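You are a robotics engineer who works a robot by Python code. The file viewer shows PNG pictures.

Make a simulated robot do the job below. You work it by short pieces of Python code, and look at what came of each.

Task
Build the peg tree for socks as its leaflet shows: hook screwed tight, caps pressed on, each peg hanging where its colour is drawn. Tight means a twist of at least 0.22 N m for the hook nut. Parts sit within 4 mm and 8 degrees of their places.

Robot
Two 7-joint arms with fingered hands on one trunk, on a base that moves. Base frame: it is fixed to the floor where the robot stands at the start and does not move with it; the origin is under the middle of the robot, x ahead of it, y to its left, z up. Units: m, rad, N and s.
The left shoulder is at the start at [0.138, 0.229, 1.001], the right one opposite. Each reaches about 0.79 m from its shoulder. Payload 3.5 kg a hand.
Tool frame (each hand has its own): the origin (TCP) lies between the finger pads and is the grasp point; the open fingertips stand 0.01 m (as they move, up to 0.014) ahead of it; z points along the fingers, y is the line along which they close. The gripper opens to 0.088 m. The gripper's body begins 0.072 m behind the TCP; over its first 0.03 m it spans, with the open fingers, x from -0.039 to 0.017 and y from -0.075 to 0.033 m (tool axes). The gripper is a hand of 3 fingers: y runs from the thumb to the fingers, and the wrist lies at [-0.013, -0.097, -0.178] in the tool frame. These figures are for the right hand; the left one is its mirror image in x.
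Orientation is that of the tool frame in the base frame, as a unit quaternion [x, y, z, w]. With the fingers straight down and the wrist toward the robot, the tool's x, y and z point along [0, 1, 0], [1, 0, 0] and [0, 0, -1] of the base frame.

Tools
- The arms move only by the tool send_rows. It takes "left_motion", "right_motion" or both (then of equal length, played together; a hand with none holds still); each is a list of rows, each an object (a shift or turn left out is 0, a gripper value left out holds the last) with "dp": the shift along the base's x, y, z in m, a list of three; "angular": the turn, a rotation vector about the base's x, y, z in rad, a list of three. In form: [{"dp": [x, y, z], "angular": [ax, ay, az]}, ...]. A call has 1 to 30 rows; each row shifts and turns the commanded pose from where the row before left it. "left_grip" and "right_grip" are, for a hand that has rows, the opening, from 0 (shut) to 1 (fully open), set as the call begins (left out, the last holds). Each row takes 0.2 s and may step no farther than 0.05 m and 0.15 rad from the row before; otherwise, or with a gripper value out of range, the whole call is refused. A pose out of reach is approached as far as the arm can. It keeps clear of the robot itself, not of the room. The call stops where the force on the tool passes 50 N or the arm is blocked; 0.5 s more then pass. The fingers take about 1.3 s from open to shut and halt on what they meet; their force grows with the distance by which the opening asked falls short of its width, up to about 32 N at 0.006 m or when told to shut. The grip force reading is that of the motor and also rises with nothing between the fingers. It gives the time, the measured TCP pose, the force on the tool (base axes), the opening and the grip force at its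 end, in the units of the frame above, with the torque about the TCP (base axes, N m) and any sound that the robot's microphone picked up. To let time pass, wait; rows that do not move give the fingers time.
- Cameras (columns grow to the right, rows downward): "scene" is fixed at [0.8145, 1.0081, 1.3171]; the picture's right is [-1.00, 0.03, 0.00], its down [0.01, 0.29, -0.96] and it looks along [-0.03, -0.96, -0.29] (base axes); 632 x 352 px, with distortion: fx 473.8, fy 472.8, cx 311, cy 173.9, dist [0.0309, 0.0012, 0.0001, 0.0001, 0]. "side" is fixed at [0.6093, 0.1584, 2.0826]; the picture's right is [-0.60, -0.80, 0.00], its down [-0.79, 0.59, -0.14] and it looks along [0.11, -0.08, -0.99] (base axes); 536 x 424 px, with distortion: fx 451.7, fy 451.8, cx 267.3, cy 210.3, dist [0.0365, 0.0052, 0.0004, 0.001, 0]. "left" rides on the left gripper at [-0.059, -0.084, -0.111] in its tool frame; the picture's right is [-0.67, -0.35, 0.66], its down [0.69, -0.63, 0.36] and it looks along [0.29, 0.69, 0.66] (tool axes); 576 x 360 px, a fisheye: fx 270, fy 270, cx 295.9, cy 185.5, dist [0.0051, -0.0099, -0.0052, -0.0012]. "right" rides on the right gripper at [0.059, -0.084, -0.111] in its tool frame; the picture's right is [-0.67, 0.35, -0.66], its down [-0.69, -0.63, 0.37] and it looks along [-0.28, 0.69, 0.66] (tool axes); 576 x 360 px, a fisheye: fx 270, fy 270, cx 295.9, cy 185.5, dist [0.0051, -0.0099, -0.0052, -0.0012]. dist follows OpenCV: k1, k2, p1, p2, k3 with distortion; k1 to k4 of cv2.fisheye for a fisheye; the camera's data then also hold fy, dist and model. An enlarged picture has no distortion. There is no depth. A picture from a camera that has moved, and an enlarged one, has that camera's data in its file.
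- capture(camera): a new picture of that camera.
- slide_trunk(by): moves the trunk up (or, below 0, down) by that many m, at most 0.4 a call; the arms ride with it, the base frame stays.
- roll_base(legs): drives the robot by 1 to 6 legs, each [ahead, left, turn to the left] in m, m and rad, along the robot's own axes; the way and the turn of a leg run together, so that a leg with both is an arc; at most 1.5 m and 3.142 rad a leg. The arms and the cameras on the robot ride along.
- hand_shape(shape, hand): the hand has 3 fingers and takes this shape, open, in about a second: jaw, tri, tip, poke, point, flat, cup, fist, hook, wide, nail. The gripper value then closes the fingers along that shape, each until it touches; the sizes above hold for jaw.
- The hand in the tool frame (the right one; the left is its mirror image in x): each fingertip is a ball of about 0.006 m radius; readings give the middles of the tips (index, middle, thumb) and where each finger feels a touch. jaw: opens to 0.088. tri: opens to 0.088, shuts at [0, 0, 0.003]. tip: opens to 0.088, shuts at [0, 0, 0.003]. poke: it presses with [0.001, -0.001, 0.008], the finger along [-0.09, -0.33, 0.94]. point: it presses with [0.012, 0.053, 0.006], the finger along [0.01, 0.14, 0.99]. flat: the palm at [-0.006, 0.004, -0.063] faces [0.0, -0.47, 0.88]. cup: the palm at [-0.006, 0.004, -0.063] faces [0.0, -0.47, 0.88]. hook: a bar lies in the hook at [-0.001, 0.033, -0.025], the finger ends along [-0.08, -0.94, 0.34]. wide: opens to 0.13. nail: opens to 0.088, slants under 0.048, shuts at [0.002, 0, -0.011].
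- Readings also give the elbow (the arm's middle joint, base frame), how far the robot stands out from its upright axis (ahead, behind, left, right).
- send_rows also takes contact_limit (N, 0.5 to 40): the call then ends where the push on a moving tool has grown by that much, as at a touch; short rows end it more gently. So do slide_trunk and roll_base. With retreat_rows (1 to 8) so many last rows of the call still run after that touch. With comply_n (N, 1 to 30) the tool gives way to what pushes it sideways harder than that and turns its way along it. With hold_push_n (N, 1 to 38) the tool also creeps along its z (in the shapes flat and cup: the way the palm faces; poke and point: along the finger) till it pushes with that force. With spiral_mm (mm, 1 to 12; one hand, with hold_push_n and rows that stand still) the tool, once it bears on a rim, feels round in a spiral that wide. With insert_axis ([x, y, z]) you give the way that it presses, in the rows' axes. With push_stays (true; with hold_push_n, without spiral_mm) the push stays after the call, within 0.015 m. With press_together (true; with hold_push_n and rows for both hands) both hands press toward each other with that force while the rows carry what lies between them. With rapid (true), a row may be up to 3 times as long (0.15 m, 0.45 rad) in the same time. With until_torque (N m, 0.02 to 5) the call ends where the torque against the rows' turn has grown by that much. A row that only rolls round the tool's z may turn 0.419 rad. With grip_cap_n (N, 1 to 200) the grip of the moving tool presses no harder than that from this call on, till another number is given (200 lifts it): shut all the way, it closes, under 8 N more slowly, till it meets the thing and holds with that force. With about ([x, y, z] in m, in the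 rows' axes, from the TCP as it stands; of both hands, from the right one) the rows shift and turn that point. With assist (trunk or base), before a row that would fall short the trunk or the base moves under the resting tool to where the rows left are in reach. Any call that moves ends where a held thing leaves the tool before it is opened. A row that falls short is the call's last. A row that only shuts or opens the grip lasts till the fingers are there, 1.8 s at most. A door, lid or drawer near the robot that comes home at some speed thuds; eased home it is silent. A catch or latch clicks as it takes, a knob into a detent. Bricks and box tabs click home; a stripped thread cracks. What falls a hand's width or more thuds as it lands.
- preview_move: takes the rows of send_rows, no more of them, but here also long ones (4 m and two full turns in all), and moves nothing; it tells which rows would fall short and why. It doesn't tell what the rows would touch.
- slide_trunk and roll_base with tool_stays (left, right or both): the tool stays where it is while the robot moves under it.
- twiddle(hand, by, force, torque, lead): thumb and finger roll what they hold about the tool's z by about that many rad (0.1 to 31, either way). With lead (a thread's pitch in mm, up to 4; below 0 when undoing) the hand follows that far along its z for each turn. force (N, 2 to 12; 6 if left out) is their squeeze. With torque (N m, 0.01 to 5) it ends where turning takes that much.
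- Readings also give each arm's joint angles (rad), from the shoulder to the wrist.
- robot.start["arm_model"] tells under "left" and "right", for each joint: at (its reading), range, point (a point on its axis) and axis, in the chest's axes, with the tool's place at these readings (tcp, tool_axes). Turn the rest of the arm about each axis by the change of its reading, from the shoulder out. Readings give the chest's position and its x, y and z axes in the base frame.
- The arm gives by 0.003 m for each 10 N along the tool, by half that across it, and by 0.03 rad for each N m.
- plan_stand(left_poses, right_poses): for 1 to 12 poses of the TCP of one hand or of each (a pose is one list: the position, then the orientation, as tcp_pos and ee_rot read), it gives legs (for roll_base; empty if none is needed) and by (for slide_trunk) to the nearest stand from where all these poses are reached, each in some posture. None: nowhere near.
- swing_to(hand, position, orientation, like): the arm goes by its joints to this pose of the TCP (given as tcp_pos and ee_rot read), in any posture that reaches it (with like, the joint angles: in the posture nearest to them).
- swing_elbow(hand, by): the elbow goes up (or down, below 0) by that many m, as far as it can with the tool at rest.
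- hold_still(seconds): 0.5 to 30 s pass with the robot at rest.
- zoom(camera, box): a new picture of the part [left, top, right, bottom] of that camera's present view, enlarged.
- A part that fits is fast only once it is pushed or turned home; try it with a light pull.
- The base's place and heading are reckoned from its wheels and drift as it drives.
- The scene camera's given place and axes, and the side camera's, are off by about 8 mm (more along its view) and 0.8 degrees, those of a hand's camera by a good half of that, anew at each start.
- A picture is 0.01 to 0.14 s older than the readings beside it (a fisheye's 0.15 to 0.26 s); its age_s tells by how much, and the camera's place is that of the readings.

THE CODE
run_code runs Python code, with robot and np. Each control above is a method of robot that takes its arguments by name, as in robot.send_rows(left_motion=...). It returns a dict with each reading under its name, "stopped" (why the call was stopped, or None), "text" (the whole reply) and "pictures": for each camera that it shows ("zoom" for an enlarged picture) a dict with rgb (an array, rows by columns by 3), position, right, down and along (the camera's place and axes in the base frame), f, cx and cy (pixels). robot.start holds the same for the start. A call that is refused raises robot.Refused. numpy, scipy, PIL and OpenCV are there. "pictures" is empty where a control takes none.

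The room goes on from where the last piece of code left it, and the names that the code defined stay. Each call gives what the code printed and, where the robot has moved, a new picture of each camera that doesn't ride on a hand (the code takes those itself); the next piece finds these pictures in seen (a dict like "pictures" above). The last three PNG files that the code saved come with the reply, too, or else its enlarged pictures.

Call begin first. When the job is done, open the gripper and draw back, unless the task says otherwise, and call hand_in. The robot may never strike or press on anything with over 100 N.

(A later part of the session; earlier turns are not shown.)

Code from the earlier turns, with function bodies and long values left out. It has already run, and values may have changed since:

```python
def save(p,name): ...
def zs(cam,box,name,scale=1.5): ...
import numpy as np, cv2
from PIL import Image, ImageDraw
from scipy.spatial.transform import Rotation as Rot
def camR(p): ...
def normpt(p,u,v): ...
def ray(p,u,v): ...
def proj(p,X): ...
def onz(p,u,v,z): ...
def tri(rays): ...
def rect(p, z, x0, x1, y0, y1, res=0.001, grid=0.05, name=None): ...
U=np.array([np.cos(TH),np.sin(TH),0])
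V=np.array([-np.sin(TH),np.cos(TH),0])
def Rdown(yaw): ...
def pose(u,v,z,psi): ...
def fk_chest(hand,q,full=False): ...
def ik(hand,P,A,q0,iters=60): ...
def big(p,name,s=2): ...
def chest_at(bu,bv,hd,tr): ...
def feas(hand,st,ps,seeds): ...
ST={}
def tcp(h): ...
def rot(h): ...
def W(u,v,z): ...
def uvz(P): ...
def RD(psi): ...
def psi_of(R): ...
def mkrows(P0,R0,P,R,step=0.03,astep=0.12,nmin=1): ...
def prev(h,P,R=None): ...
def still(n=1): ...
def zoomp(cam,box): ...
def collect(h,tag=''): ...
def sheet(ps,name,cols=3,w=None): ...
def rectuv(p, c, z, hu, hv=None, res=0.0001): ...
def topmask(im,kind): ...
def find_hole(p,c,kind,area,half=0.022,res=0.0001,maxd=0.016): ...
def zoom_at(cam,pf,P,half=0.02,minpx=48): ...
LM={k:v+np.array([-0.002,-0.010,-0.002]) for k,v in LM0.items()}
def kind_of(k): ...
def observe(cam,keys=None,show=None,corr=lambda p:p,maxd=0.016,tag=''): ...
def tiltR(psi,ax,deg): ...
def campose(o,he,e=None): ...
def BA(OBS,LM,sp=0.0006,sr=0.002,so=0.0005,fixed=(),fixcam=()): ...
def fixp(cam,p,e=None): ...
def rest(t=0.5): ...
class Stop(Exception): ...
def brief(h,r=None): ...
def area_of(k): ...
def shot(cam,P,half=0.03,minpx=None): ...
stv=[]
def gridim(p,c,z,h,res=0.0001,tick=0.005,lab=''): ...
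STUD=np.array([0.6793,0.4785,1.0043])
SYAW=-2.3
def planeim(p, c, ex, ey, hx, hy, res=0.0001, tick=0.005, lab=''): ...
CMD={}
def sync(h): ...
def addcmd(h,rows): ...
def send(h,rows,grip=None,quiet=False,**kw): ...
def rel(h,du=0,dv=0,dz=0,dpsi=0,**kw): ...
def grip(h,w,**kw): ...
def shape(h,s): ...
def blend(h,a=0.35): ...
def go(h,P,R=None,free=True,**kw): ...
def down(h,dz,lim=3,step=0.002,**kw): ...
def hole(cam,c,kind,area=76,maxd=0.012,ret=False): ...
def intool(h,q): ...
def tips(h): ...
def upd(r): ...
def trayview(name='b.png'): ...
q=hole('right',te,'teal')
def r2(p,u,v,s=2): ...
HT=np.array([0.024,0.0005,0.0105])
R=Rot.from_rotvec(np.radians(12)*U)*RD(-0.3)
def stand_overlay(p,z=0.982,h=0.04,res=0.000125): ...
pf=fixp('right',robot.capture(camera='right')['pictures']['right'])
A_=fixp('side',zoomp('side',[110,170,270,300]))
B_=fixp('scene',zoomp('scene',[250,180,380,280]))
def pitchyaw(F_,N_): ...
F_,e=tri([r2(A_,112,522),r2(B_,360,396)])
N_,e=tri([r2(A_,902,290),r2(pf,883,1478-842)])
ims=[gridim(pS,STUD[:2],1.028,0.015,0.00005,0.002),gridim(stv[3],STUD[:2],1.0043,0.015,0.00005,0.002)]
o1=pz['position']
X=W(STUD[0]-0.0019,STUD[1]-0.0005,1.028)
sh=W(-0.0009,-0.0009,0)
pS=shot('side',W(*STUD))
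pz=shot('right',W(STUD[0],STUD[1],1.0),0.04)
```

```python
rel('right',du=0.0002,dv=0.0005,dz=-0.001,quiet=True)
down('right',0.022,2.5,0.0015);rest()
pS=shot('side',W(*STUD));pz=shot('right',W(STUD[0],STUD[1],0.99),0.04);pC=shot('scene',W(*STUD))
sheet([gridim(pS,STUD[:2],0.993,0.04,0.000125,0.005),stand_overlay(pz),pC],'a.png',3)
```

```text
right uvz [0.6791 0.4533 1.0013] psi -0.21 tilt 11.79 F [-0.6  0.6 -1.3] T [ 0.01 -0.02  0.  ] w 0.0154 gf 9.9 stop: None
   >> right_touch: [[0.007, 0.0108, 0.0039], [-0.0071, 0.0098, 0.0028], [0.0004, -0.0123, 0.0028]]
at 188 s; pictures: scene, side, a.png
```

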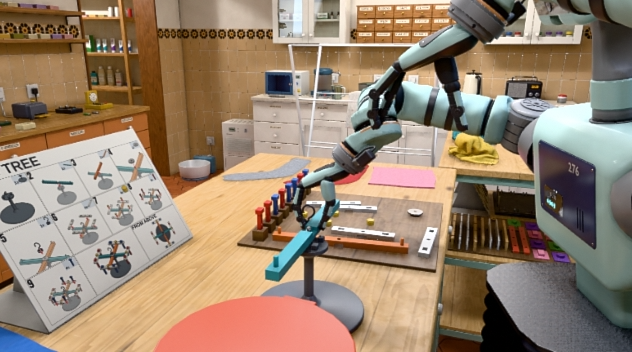

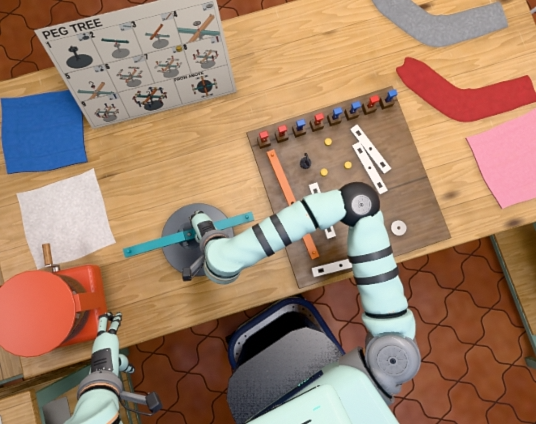

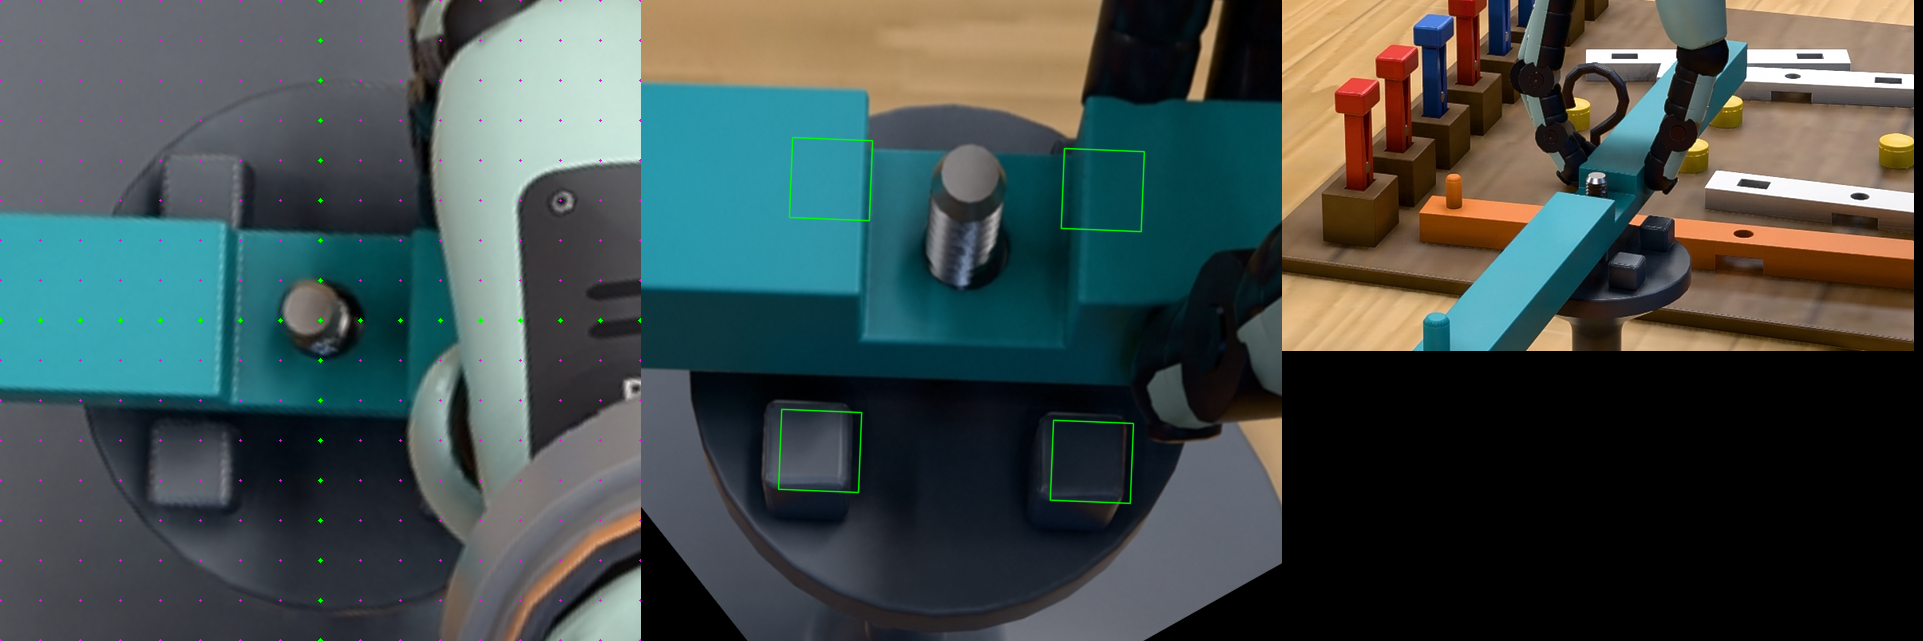

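```python
down('right',0.013,2.0,0.001);rest();tips('right')
pS=shot('side',W(*STUD));pz=shot('right',W(STUD[0],STUD[1],0.99),0.04);pC=shot('scene',W(*STUD))
sheet([pz,pC],'a.png',3)
```

```text
right uvz [0.6775 0.4552 0.9932] psi -0.21 tilt 11.95 F [1.  0.2 0. ] T [ 0.01  0.01 -0.01] w 0.014 gf 9.3 stop: stopped in row 10 (right hand): the force on the tool changed by as much as was asked; the commanded pose now lies on the row's line, as far along as the tool got
   >> right_touch: [[0.0072, 0.0111, 0.0031], [-0.0073, 0.0096, 0.0028], [-0.0001, -0.0113, 0.0046]] | stopped in row 10 (right hand): the force on the tool changed by as much as was asked; the commanded pose now lies on the row's line, as far along as the tool got
   tips [[0.0071, 0.0143, 0.0031], [-0.0072, 0.0143, 0.0032], [0.0006, -0.0145, 0.0032]] touch [[0.0063, 0.0112, 0.0028], [-0.0062, 0.0104, 0.0028], [-0.0001, -0.0116, 0.0048]] w 0.014 gf 9.8
at 191 s; pictures: scene, side, a.png
```

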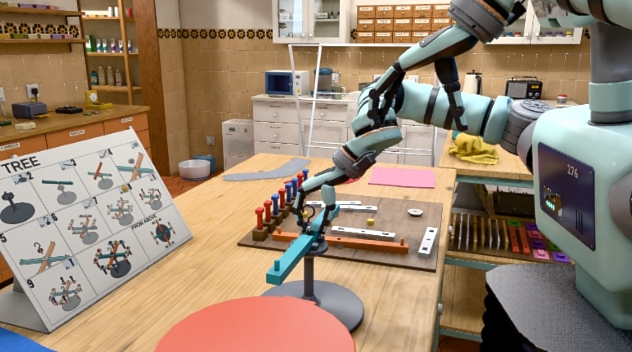

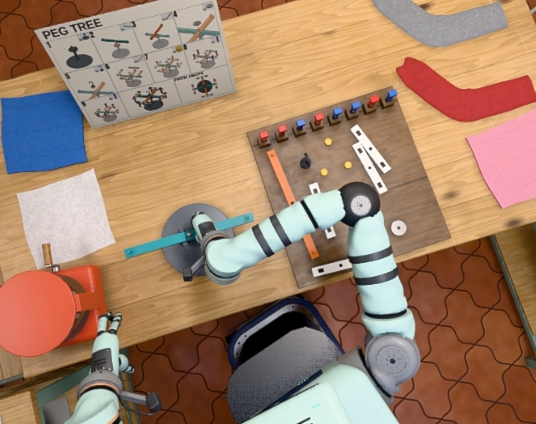

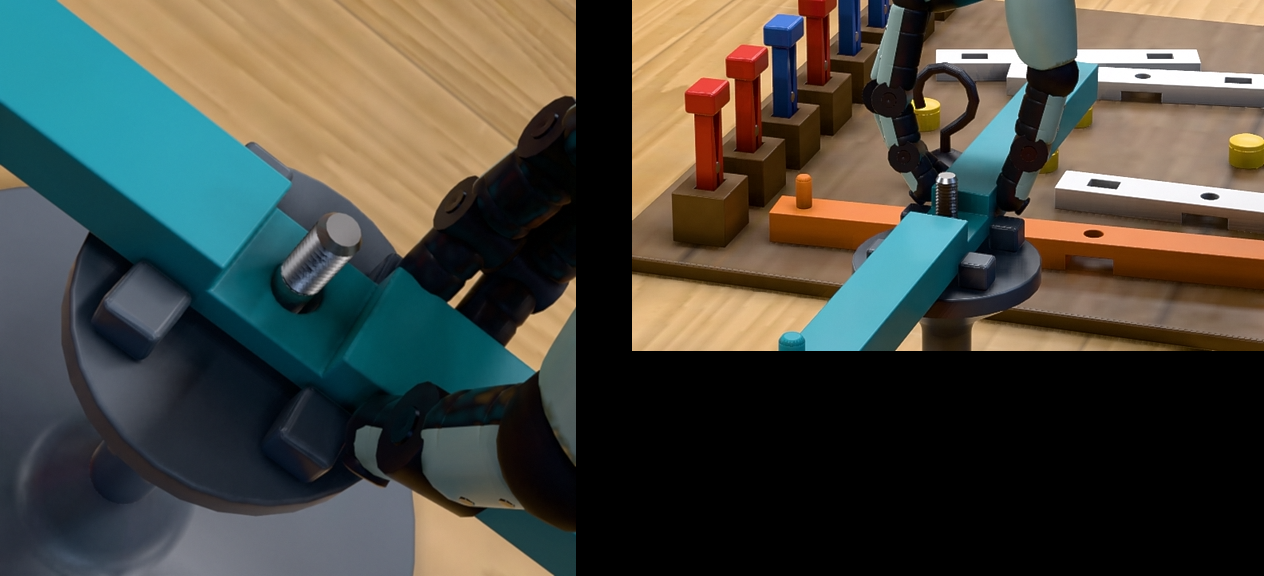

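```python
rel('right',dz=0.0008,quiet=True)
grip('right',0.026,quiet=True);grip('right',0.04);rest()
rel('right',dz=0.05,step=0.01);rest()
pS=shot('side',W(*STUD));pz=shot('right',W(STUD[0],STUD[1],0.99),0.04);pC=shot('scene',W(*STUD))
A_=fixp('side',zoomp('side',[110,170,270,300]));B_=fixp('scene',zoomp('scene',[250,190,380,290]))
sheet([pz,stand_overlay(pz)],'a.png',3);big(A_,'b.png');big(B_,'c.png')
```

```text
right uvz [0.6791 0.4537 0.9943] psi -0.21 tilt 11.95 F [ 0.2 -1.3  0.1] T [-0.01 -0.01 -0.01] w 0.038 gf 0.0 stop: None
   >> left_mean force: [0.28, -0.01, -0.02] | right_mean force: [0.08, 0.11, -0.07]
right uvz [0.6774 0.4531 1.0451] psi -0.21 tilt 11.95 F [-0.5 -0.1  0.2] T [0.02 0.05 0.03] w 0.0381 gf 0.1 stop: None
at 196 s; pictures: scene, side, a.png, b.png, c.png
```

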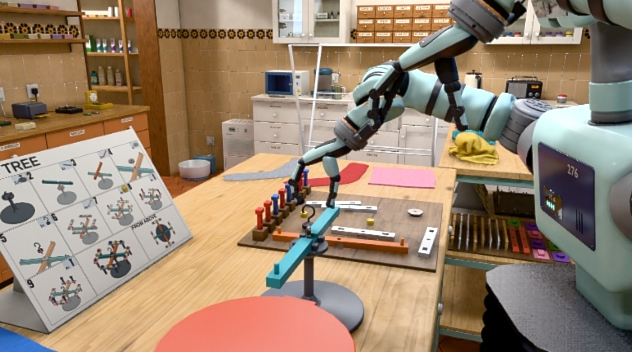

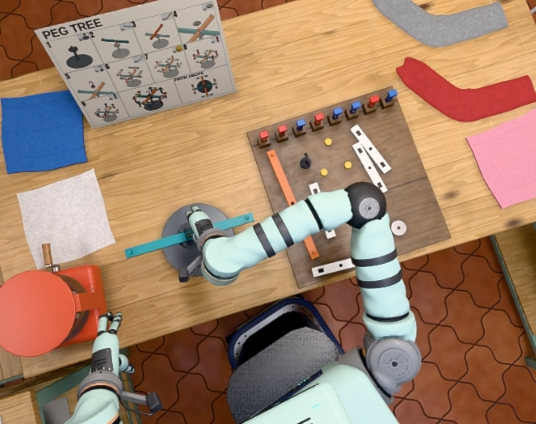

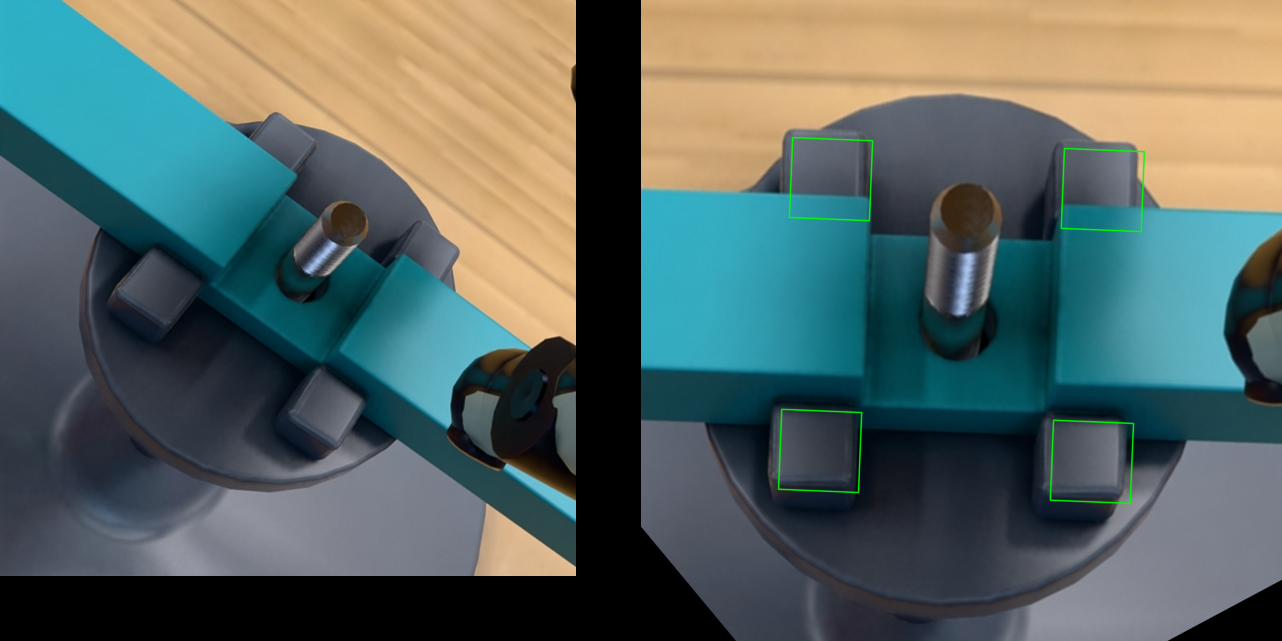

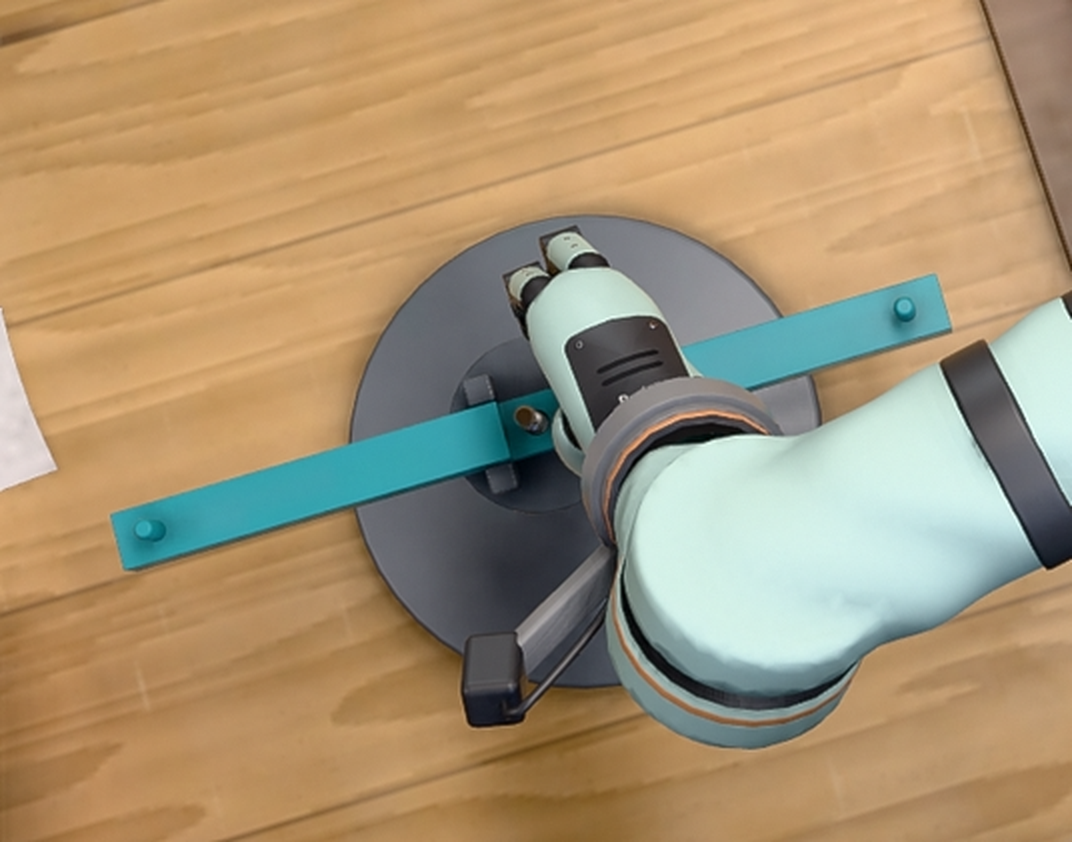

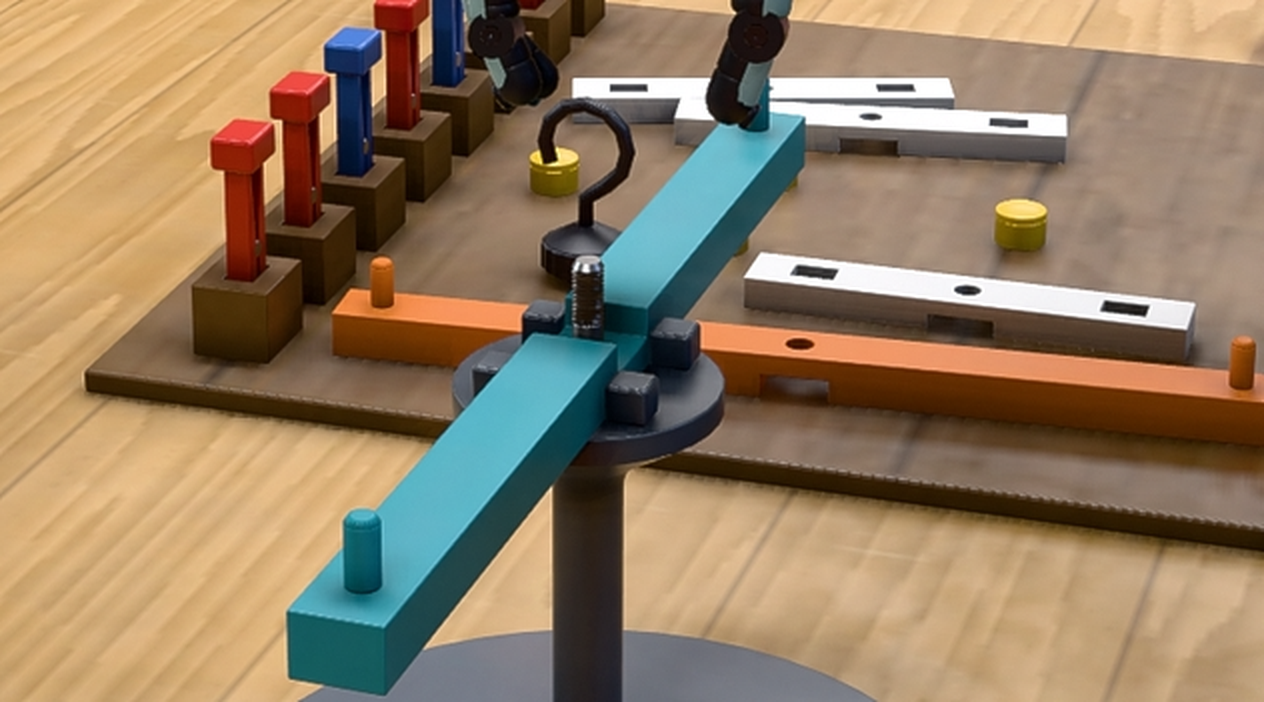

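```python
F_,e=tri([r2(A_,146,529),r2(B_,362,517)]);print(uvz(F_),e,uvz(onz(A_,904/2,306/2,F_[2])))
lib9='''
def ease(h,P,R=None,vmax=0.02,amax=0.05,quiet=False,pad=0):
    P0,R0=CMD[h];R=R0 if R is None else R
    dp=np.array(P)-P0;rv=(R*R0.inv()).as_rotvec()
    n=int(max(4,np.ceil(1.57*np.linalg.norm(dp)/vmax),np.ceil(1.57*np.linalg.norm(rv)/amax)))
    n=min(n,30-pad)
    s=np.diff((1-np.cos(np.linspace(0,np.pi,n+1)))/2)
    rows=[{'dp':list(map(float,dp*k)),'angular':list(map(float,rv*k))} for k in s]+still(pad)
    t=robot.preview_move(**{h+'_motion':rows})['text']
    if not t.startswith('every'): raise Stop(t)
    r=send(h,rows,quiet=quiet)
    if r['stopped']: brief(h,r);raise Stop(r['stopped'])
    if np.linalg.norm(dp)>0.02: blend(h)
    return r
'''
open('lib.py','a').write(lib9);exec(lib9)
go('right',W(0.66,0.40,1.12),RD(0));go('right',W(0.68,-0.05,1.10),RD(-50))
shape('left','tri');grip('left',0.042,grip_cap_n=8)
go('left',W(0.66,0.40,1.14),RD(-60));go('left',W(0.7136,0.2052,1.10),RD(-86.3));go('left',W(0.7136,0.2052,0.90),RD(-86.3),step=0.025);rest()
q=hole('left',LM['or'],'orange');print(q,intool('left',q))
```

```text
[0.6838 0.6216 1.0033] [0.0002470621427005671, 0.0002470621427006985] [0.6731 0.3336 1.0033]
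right uvz [0.6599 0.3991 1.1177] psi -0.25 tilt 0.34 F [0.1 1.  0.4] T [-0.03  0.01  0.  ] w 0.0385 gf 0.0 stop: None
right uvz [ 0.6839 -0.0527  1.099 ] psi -50.02 tilt 0.41 F [-0.2 -0.1 -0.7] T [-0.01  0.01 -0.01] w 0.0385 gf 0.1 stop: None
left uvz [0.4974 0.6211 1.2205] psi 0.16 tilt 0.26 F [ 0.3 -0.4  0.7] T [-0.03  0.01  0.03] w 0.0422 gf 0.1 stop: None
   >> left_mean force: [-0.04, 0.04, 0.04] | right_mean force: [0.1, -0.09, -0.02]
left uvz [0.6596 0.3994 1.1433] psi -60.11 tilt 0.11 F [0.3 0.2 0.9] T [0.01 0.   0.01] w 0.0421 gf 0.0 stop: None
Traceback (most recent call last):
  File "code49", line 20, in <module>
    go('left',W(0.66,0.40,1.14),RD(-60));go('left',W(0.7136,0.2052,1.10),RD(-86.3));go('left',W(0.7136,0.2052,0.90),RD(-86.3),step=0.025);rest()
                                         ~~^^^^^^^^^^^^^^^^^^^^^^^^^^^^^^^^^^^^^^^^
Stop: left hand would fall short: row 5, 6 (row 5: the arm would meet the robot's body; short by 0.015 m and 0.035 rad; no clear posture reaches the last pose from here; it does with the base 0.071 m ahead and -0.071 to the left; it does with the tool turned by [-0.14, -0.506, 0.0] rad about the base axes; with assist the robot looks for a place from which the rows are in reach)
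left fingertips at the last pose, as now bent (base frame): [[0.728, -0.055, 1.096], [0.741, -0.058, 1.096], [0.748, -0.003, 1.096]]
at 206 s; pictures: scene, side
```

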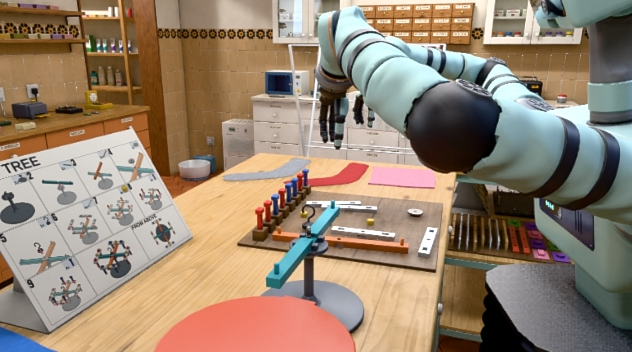

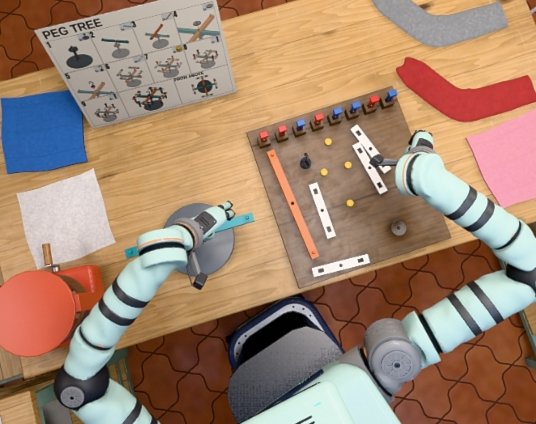

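```python
go('left',W(0.50,0.66,1.22),RD(0))
def swing(h,P,R,like=None):
    kw=dict(like=[float(x) for x in like]) if like is not None else {}
    r=upd(robot.swing_to(hand=h,position=[float(x) for x in P],orientation=[float(x) for x in R.as_quat()],**kw))
    CMD[h]=(np.array(P),R)
    if np.linalg.norm(tcp(h)-P)>0.005: sync(h)
    brief(h,r);print('   q',ST[h+'_joint angles'],'elbow',uvz(ST[h+'_elbow']));return r
def myik(h,P,R,seed):
    C=np.array(ST['chest axes']).T;cp=np.array(ST['chest position'])
    q,e=ik(h,C.T@(P-cp),C.T@R.as_matrix(),seed,100)
    pts=fk_chest(h,q,True)[2]@C.T+cp
    return q,e,uvz(pts[3])
print(ST['right_joint angles'])
for P,ps in [(W(0.70,0.10,1.15),90),(W(0.714,0.205,0.863),93),(W(0.704,0.478,1.0),88),(W(0.88,-0.13,0.92),0),(W(0.88,0.22,0.92),0),(W(0.53,0.42,1.0),0),(W(0.74,0.62,1.07),90)]:
    print(uvz(P),ps,*myik('right',P,RD(ps),[1.5,1.6,-1.2,2.0,2.2,-1.4,0.2]))
```

```text
left uvz [0.5002 0.6585 1.2201] psi 0.07 tilt 0.26 F [-0.4 -0.3  0.5] T [-0.02 -0.01 -0.03] w 0.0421 gf 0.1 stop: None
[1.998, 2.033, -1.55, 2.026, -2.55, 2.068, -2.393]
[0.7  0.1  1.15] 90 [ 1.0812  1.5998 -0.3813  1.5077  2.8023 -1.9295 -0.2298] 0.03511578398323867 [ 0.4683 -0.1091  1.1742]
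[0.714 0.205 0.863] 93 [ 1.1324  1.3528 -1.1452  1.65    2.4018 -1.0952 -0.7787] 0.00012784754100027715 [ 0.5191 -0.0708  1.1117]
[0.704 0.478 1.   ] 88 [ 1.6148  0.7565 -1.1212  1.4502  2.0958 -1.2655  0.0606] 5.74853283116609e-05 [0.6041 0.1174 1.1415]
[ 0.88 -0.13  0.92] 0 [ 1.2088  1.4633 -1.2638  0.8476  2.1493 -0.8829  0.0795] 0.00015997108114812952 [ 0.5047 -0.085   1.1397]
[0.88 0.22 0.92] 0 [ 1.5019  1.1045 -1.3616  1.3977  1.4207 -1.2092  1.3899] 4.10587824277669e-05 [0.5764 0.0124 1.141 ]
[0.53 0.42 1.  ] 0 [ 2.1537  0.6862 -1.5486  2.2816  2.0021 -1.9456  2.9325] 9.083015351049932e-07 [0.5691 0.1751 1.2789]
[0.74 0.62 1.07] 90 [ 1.9593  0.1722 -1.1849  0.4318  2.3961 -1.4535 -0.2606] 0.012228763802834539 [0.5506 0.3072 1.1907]
at 209 s; pictures: scene, side
```

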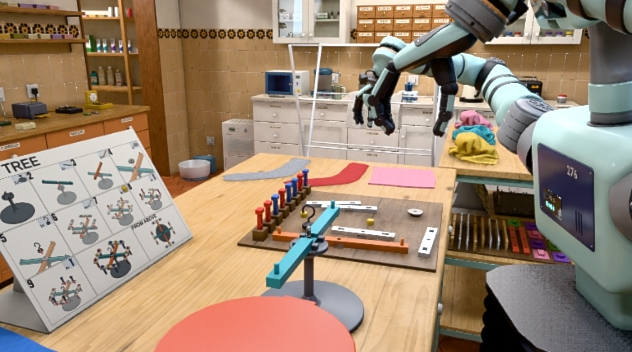

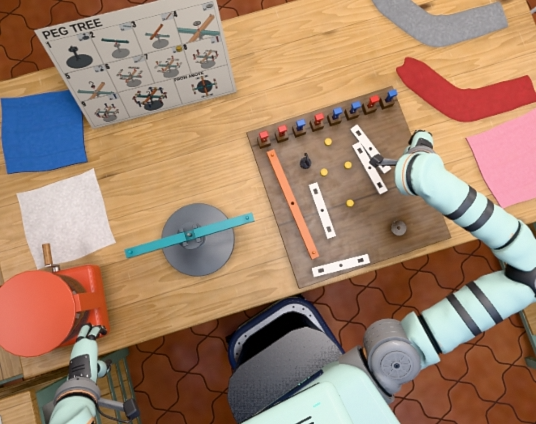

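```python
P=W(0.76,0.10,1.14);q,e,el=myik('right',P,RD(30),[1.5,1.4,-1.4,1.6,2.2,-1.4,0.8]);print(q,e,el)
swing('right',P,RD(30),q)
print(prev('right',W(0.7136,0.2052,1.0),RD(93.7)))
```

```text
[ 1.7321  1.7332 -1.1863  1.6885  2.2319 -1.4287  0.5482] 0.00013655425478887006 [ 0.4503 -0.1047  1.2308]
right uvz [0.7596 0.101  1.1401] psi 30.07 tilt 0.26 F [ 0.2 -0.3  0.2] T [-0.02 -0.02 -0.01] w 0.0386 gf 0.0 stop: None
   q [1.785, 1.752, -1.236, 1.703, 2.246, -1.433, 0.548] elbow [ 0.4487 -0.1038  1.2332]
every row is in reach
right fingertips at the last pose, as now bent (base frame): [[0.742, -0.003, 0.997], [0.755, -0.007, 0.997], [0.735, -0.056, 0.997]]
at 214 s; pictures: scene, side
```

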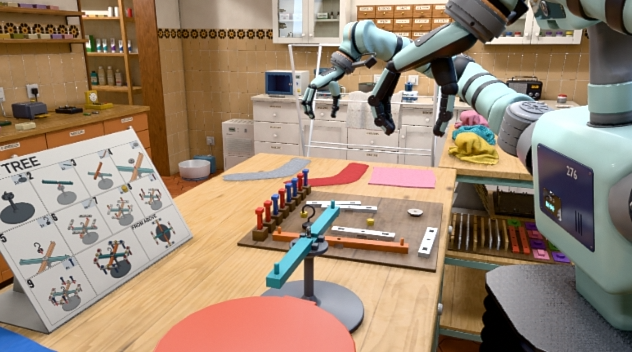

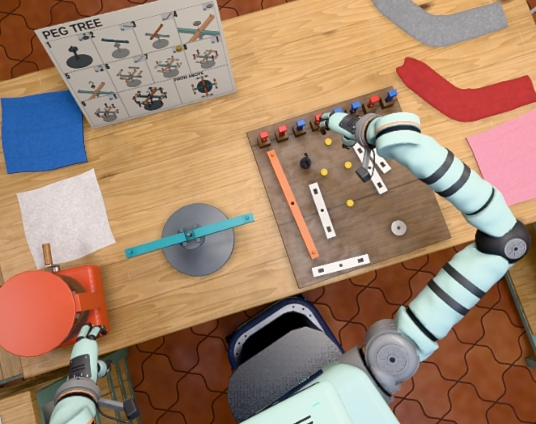

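```python
go('right',W(0.7136,0.2052,1.05),RD(93.7),grip=0.042/0.088,grip_cap_n=8)
go('right',W(0.7136,0.2052,0.92),step=0.025);rest()
q=hole('right',LM['or'],'orange');print(q,intool('right',q))
go('right',W(0.7136,0.2052,0.882),step=0.015);rest()
q=hole('right',LM['or'],'orange');print(q,intool('right',q))
pf=fixp('right',robot.capture(camera='right')['pictures']['right']);big(pf,'a.png')
big(zoomp('scene',[260,150,400,270]),'b.png')
```

```text
right uvz [0.7136 0.2037 1.049 ] psi 93.82 tilt 0.26 F [0.3 0.2 0.2] T [-0.02 -0.02  0.  ] w 0.0413 gf 0.1 stop: None
right uvz [0.7133 0.205  0.921 ] psi 93.60 tilt 0.26 F [-0.3  1.4 -0.4] T [-0.01 -0.03  0.  ] w 0.0413 gf 0.0 stop: None
[0.6895 0.2037 0.8651] [ 0.0233 -0.0004  0.0558]
right uvz [0.7133 0.2066 0.8828] psi 93.59 tilt 0.41 F [-0.  -0.3  0.4] T [-0.   -0.02  0.01] w 0.0413 gf 0.1 stop: None
[0.6892 0.2036 0.8651] [ 0.0242 -0.0016  0.018 ]
at 220 s; pictures: scene, side, a.png, b.png
```

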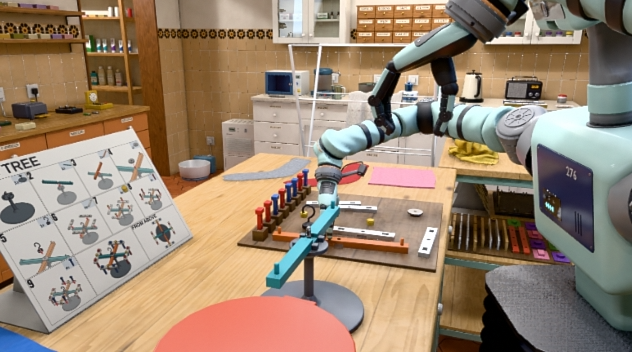

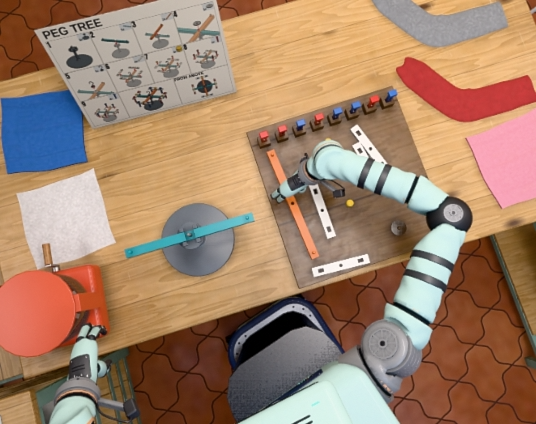

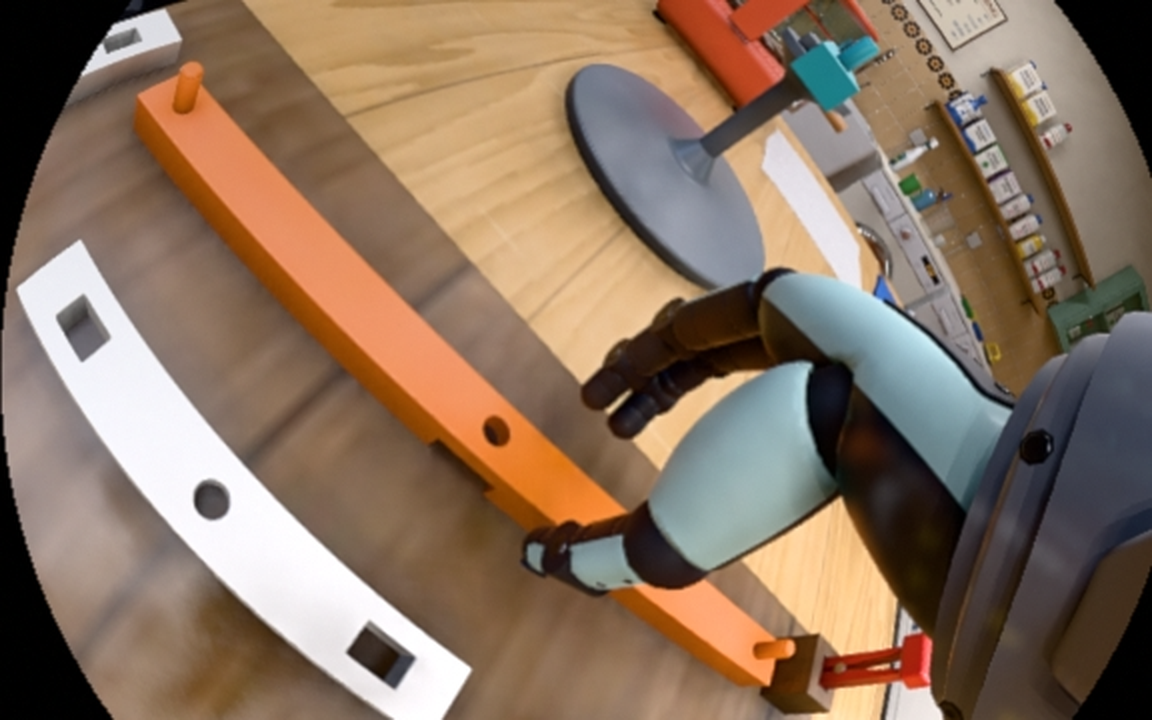

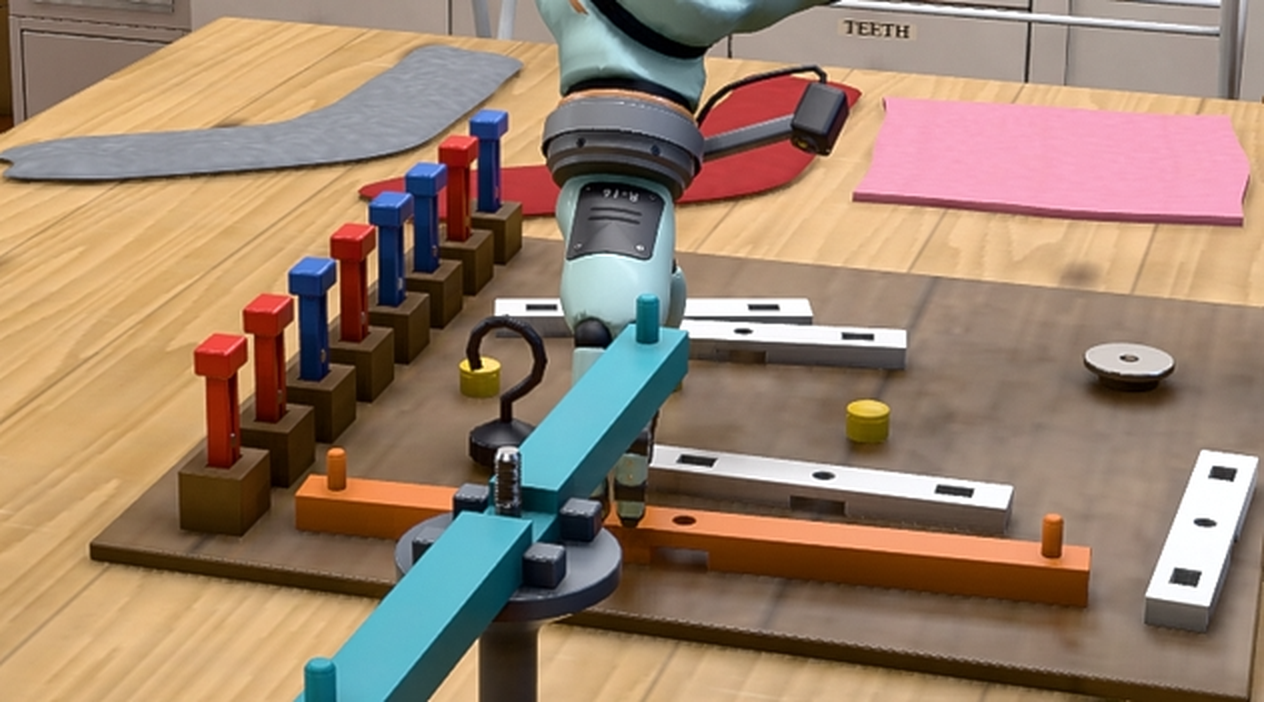

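```python
rel('right',dv=-0.001,du=0.0005,dz=-0.003,quiet=True)
r=down('right',uvz(CMD['right'][0])[2]-0.8637,3,0.002);rest()
q=hole('right',LM['or'],'orange');print(q,intool('right',q))
assert not r['stopped']
send('right',still(1),grip=0,grip_cap_n=8,quiet=True);rest()
send('right',still(3),grip=0,grip_cap_n=10.5,quiet=True);tips('right')
q=hole('right',LM['or'],'orange');print(q,intool('right',q))
ease('right',CMD['right'][0]+W(0,0,0.04),vmax=0.005);rest(1);tips('right')
b1=fixp('scene',zoomp('scene',[260,190,420,260]))
planeim(b1,(0.6886,0.2036,0.90),(-1,0,0),(0,0,1),0.18,0.03,0.00025,0.01).save('a.png')
```

```text
right uvz [0.7143 0.2046 0.8644] psi 93.60 tilt 0.26 F [ 0.1 -0.1  0.3] T [ 0.01  0.   -0.03] w 0.0413 gf 0.0 stop: None
[0.6889 0.203  0.8651] [ 0.0255 -0.0002 -0.0004]
   tips [[0.0071, 0.0143, 0.0031], [-0.0082, 0.0139, 0.0024], [0.0003, -0.016, 0.0032]] touch [[0.0072, 0.0092, 0.0036], [-0.0068, 0.0098, 0.0029], [0.0004, -0.0113, 0.0028]] w 0.0173 gf 10.0
[0.6893 0.2017 0.8651] [ 0.0252 -0.0014 -0.0007]
right uvz [0.7138 0.2048 0.9026] psi 93.60 tilt 0.26 F [ 0.1  0.1 -0.8] T [ 0.01 -0.02  0.03] w 0.0189 gf 10.4 stop: None
   >> right_touch: [[0.0066, 0.0102, 0.0026], [-0.0073, 0.0098, 0.0029], [0.0002, -0.0116, 0.0028]]
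   tips [[0.0071, 0.0143, 0.0031], [-0.0068, 0.0139, 0.0031], [-0.0001, -0.0155, 0.0021]] touch [[0.007, 0.01, 0.0033], [-0.0067, 0.0101, 0.0025], [-0.0001, -0.012, 0.0024]] w 0.0189 gf 10.9
at 230 s; pictures: scene, side, a.png
```

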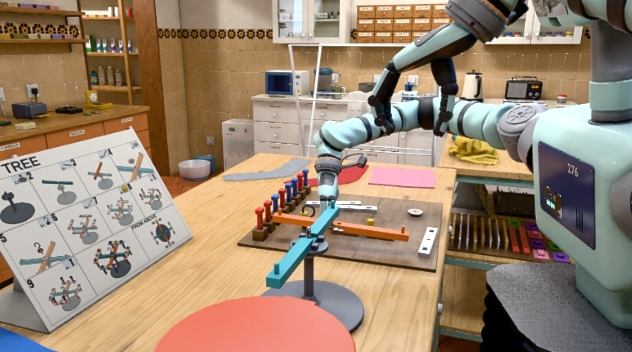

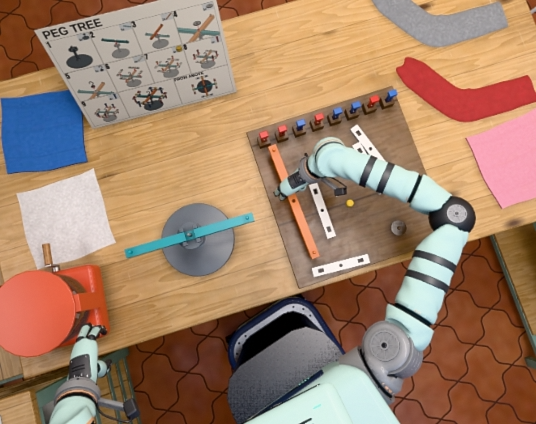

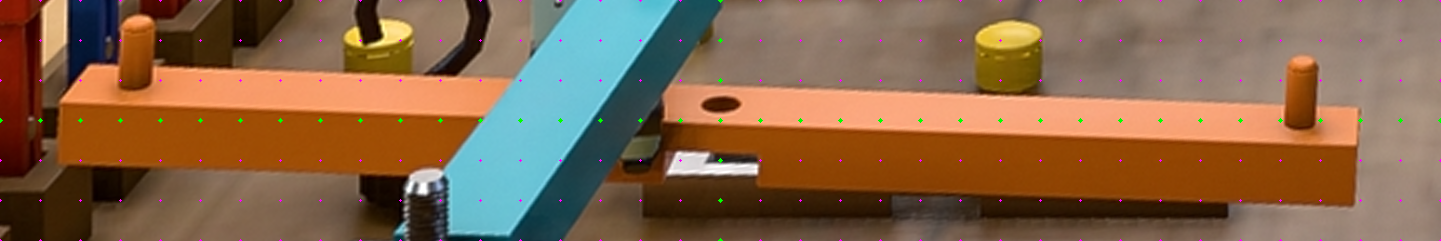

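```python
HT=np.array([0.0253,-0.0005,0.001])
ease('right',W(0.714,0.205,1.07),vmax=0.015,quiet=True)
R=Rot.from_rotvec(np.radians(4)*V)*RD(88)
ease('right',W(STUD[0],STUD[1],1.05)-R.apply(HT),R,vmax=0.018);rest(0.8);tips('right')
def pair():
    global A_,B_
    A_=fixp('side',zoomp('side',[115,160,265,310]));B_=fixp('scene',zoomp('scene',[200,170,420,290]))
    big(A_,'b.png');big(B_,'c.png')
pair()
```

```text
right uvz [0.7043 0.4771 1.0495] psi 88.13 tilt 3.84 F [-0.3 -0.2 -1.3] T [ 0.    0.02 -0.01] w 0.017 gf 10.7 stop: None
   >> right_touch: [[0.0066, 0.0096, 0.0035], [-0.0074, 0.01, 0.0027], [-0.0004, -0.0115, 0.0032]]
   tips [[0.0064, 0.0147, 0.0029], [-0.0075, 0.013, 0.0027], [-0.0014, -0.0164, 0.0015]] touch [[0.006, 0.0103, 0.003], [-0.0073, 0.0095, 0.0032], [-0.0009, -0.0123, 0.003]] w 0.017 gf 11.2
at 240 s; pictures: scene, side, b.png, c.png
```

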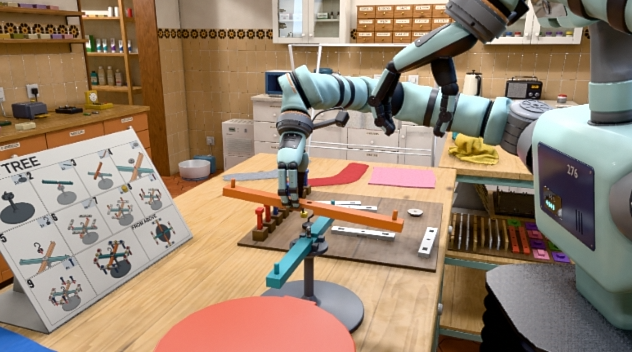

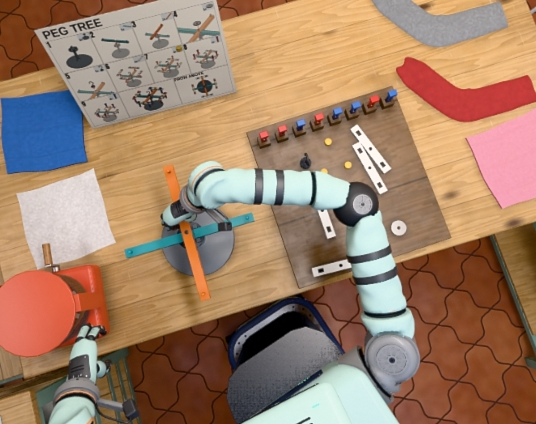

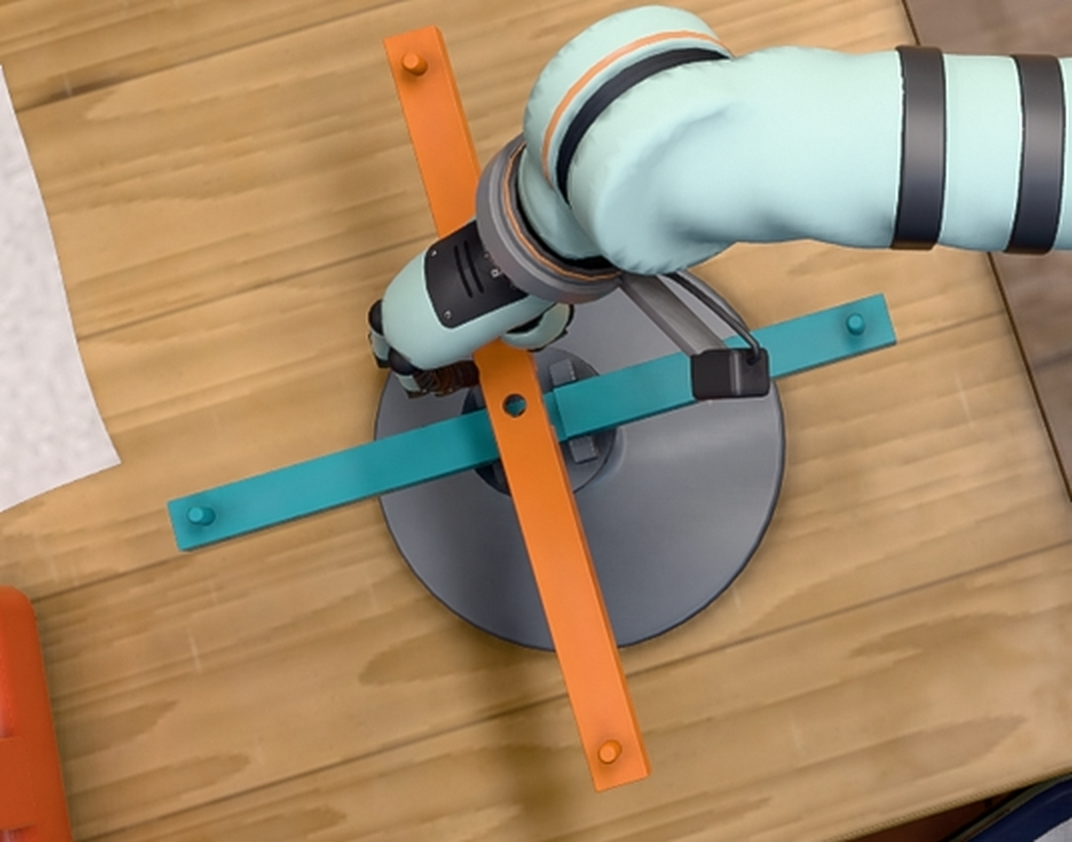

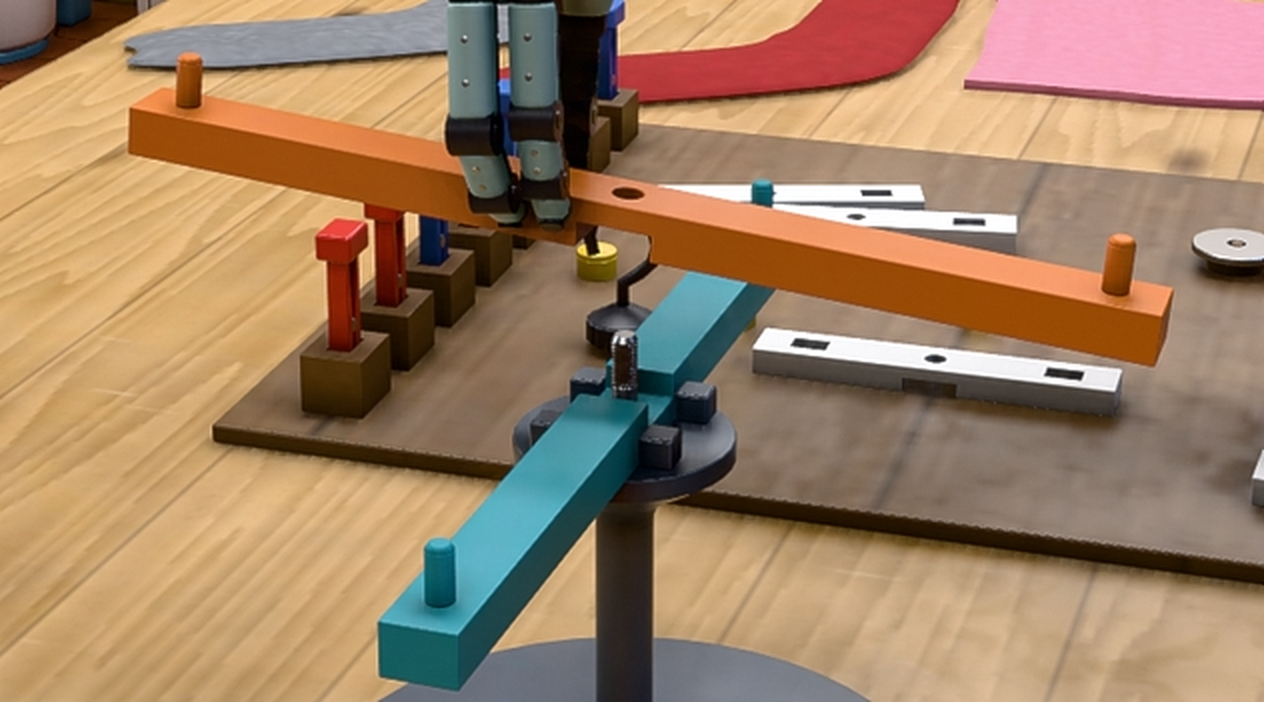

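```python
def barU(fs,fc,ns,nc,hs,hc):
    F_,e1=tri([r2(A_,*fs),r2(B_,*fc)]);N_,e2=tri([r2(A_,*ns),r2(B_,*nc)]);H_,e3=tri([r2(A_,*hs),r2(B_,*hc)])
    d=uvz(F_-N_);pit=np.degrees(np.arcsin(d[2]/np.linalg.norm(d)));yaw=np.degrees(np.arctan2(d[1],d[0]))
    print('len %.4f pitch(far up) %.2f yaw %.2f'%(np.linalg.norm(d),pit,yaw),'hole',uvz(H_),uvz(H_)-STUD,np.round([e1[0],e2[0],e3[0]],4))
    return pit,yaw,H_
pit,yaw,H_=barU((410,61),(189,57),(607,752),(1121,239),(514,405),(627,192))
print(intool('right',uvz(H_)))
```

```text
len 0.2884 pitch(far up) 4.82 yaw -2.09 hole [0.6791 0.4759 1.0482] [-0.0002 -0.0026  0.0439] [0.0001 0.0002 0.0001]
[ 0.025  -0.002   0.0031]
at 240 s; pictures: none, as the robot has not moved
```

```python
def moveobj(h,X,Xnew,dR=None,**kw):
    dR=Rot.identity() if dR is None else dR
    P,R=CMD[h];return ease(h,np.array(Xnew)+dR.apply(P-X),dR*R,**kw)
moveobj('right',H_,W(STUD[0],STUD[1],1.019),Rot.from_rotvec(np.radians(5.3)*V),vmax=0.006,amax=0.02,pad=3)
pair()
pS=shot('side',W(*STUD));pC=shot('scene',W(*STUD))
sheet([gridim(pS,STUD[:2],1.019,0.015,0.00005,0.002),planeim(pC,(STUD[0],STUD[1],1.019),(-1,0,0),(0,0,1),0.015,0.015,0.00005,0.002)],'a.png',3)
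```

```text
right uvz [0.7059 0.4809 1.0184] psi 88.26 tilt 8.98 F [-0.3  0.1 -0.9] T [-0.01 -0.01 -0.01] w 0.017 gf 10.8 stop: None
   >> left_mean force: [0.04, 0.13, -0.16] | right_mean force: [0.17, -0.07, -1.43] | right_touch: [[0.006, 0.01, 0.0026], [-0.0073, 0.0096, 0.0033], [-0.0013, -0.0118, 0.003]]
at 243 s; pictures: scene, side, b.png, c.png, a.png
```

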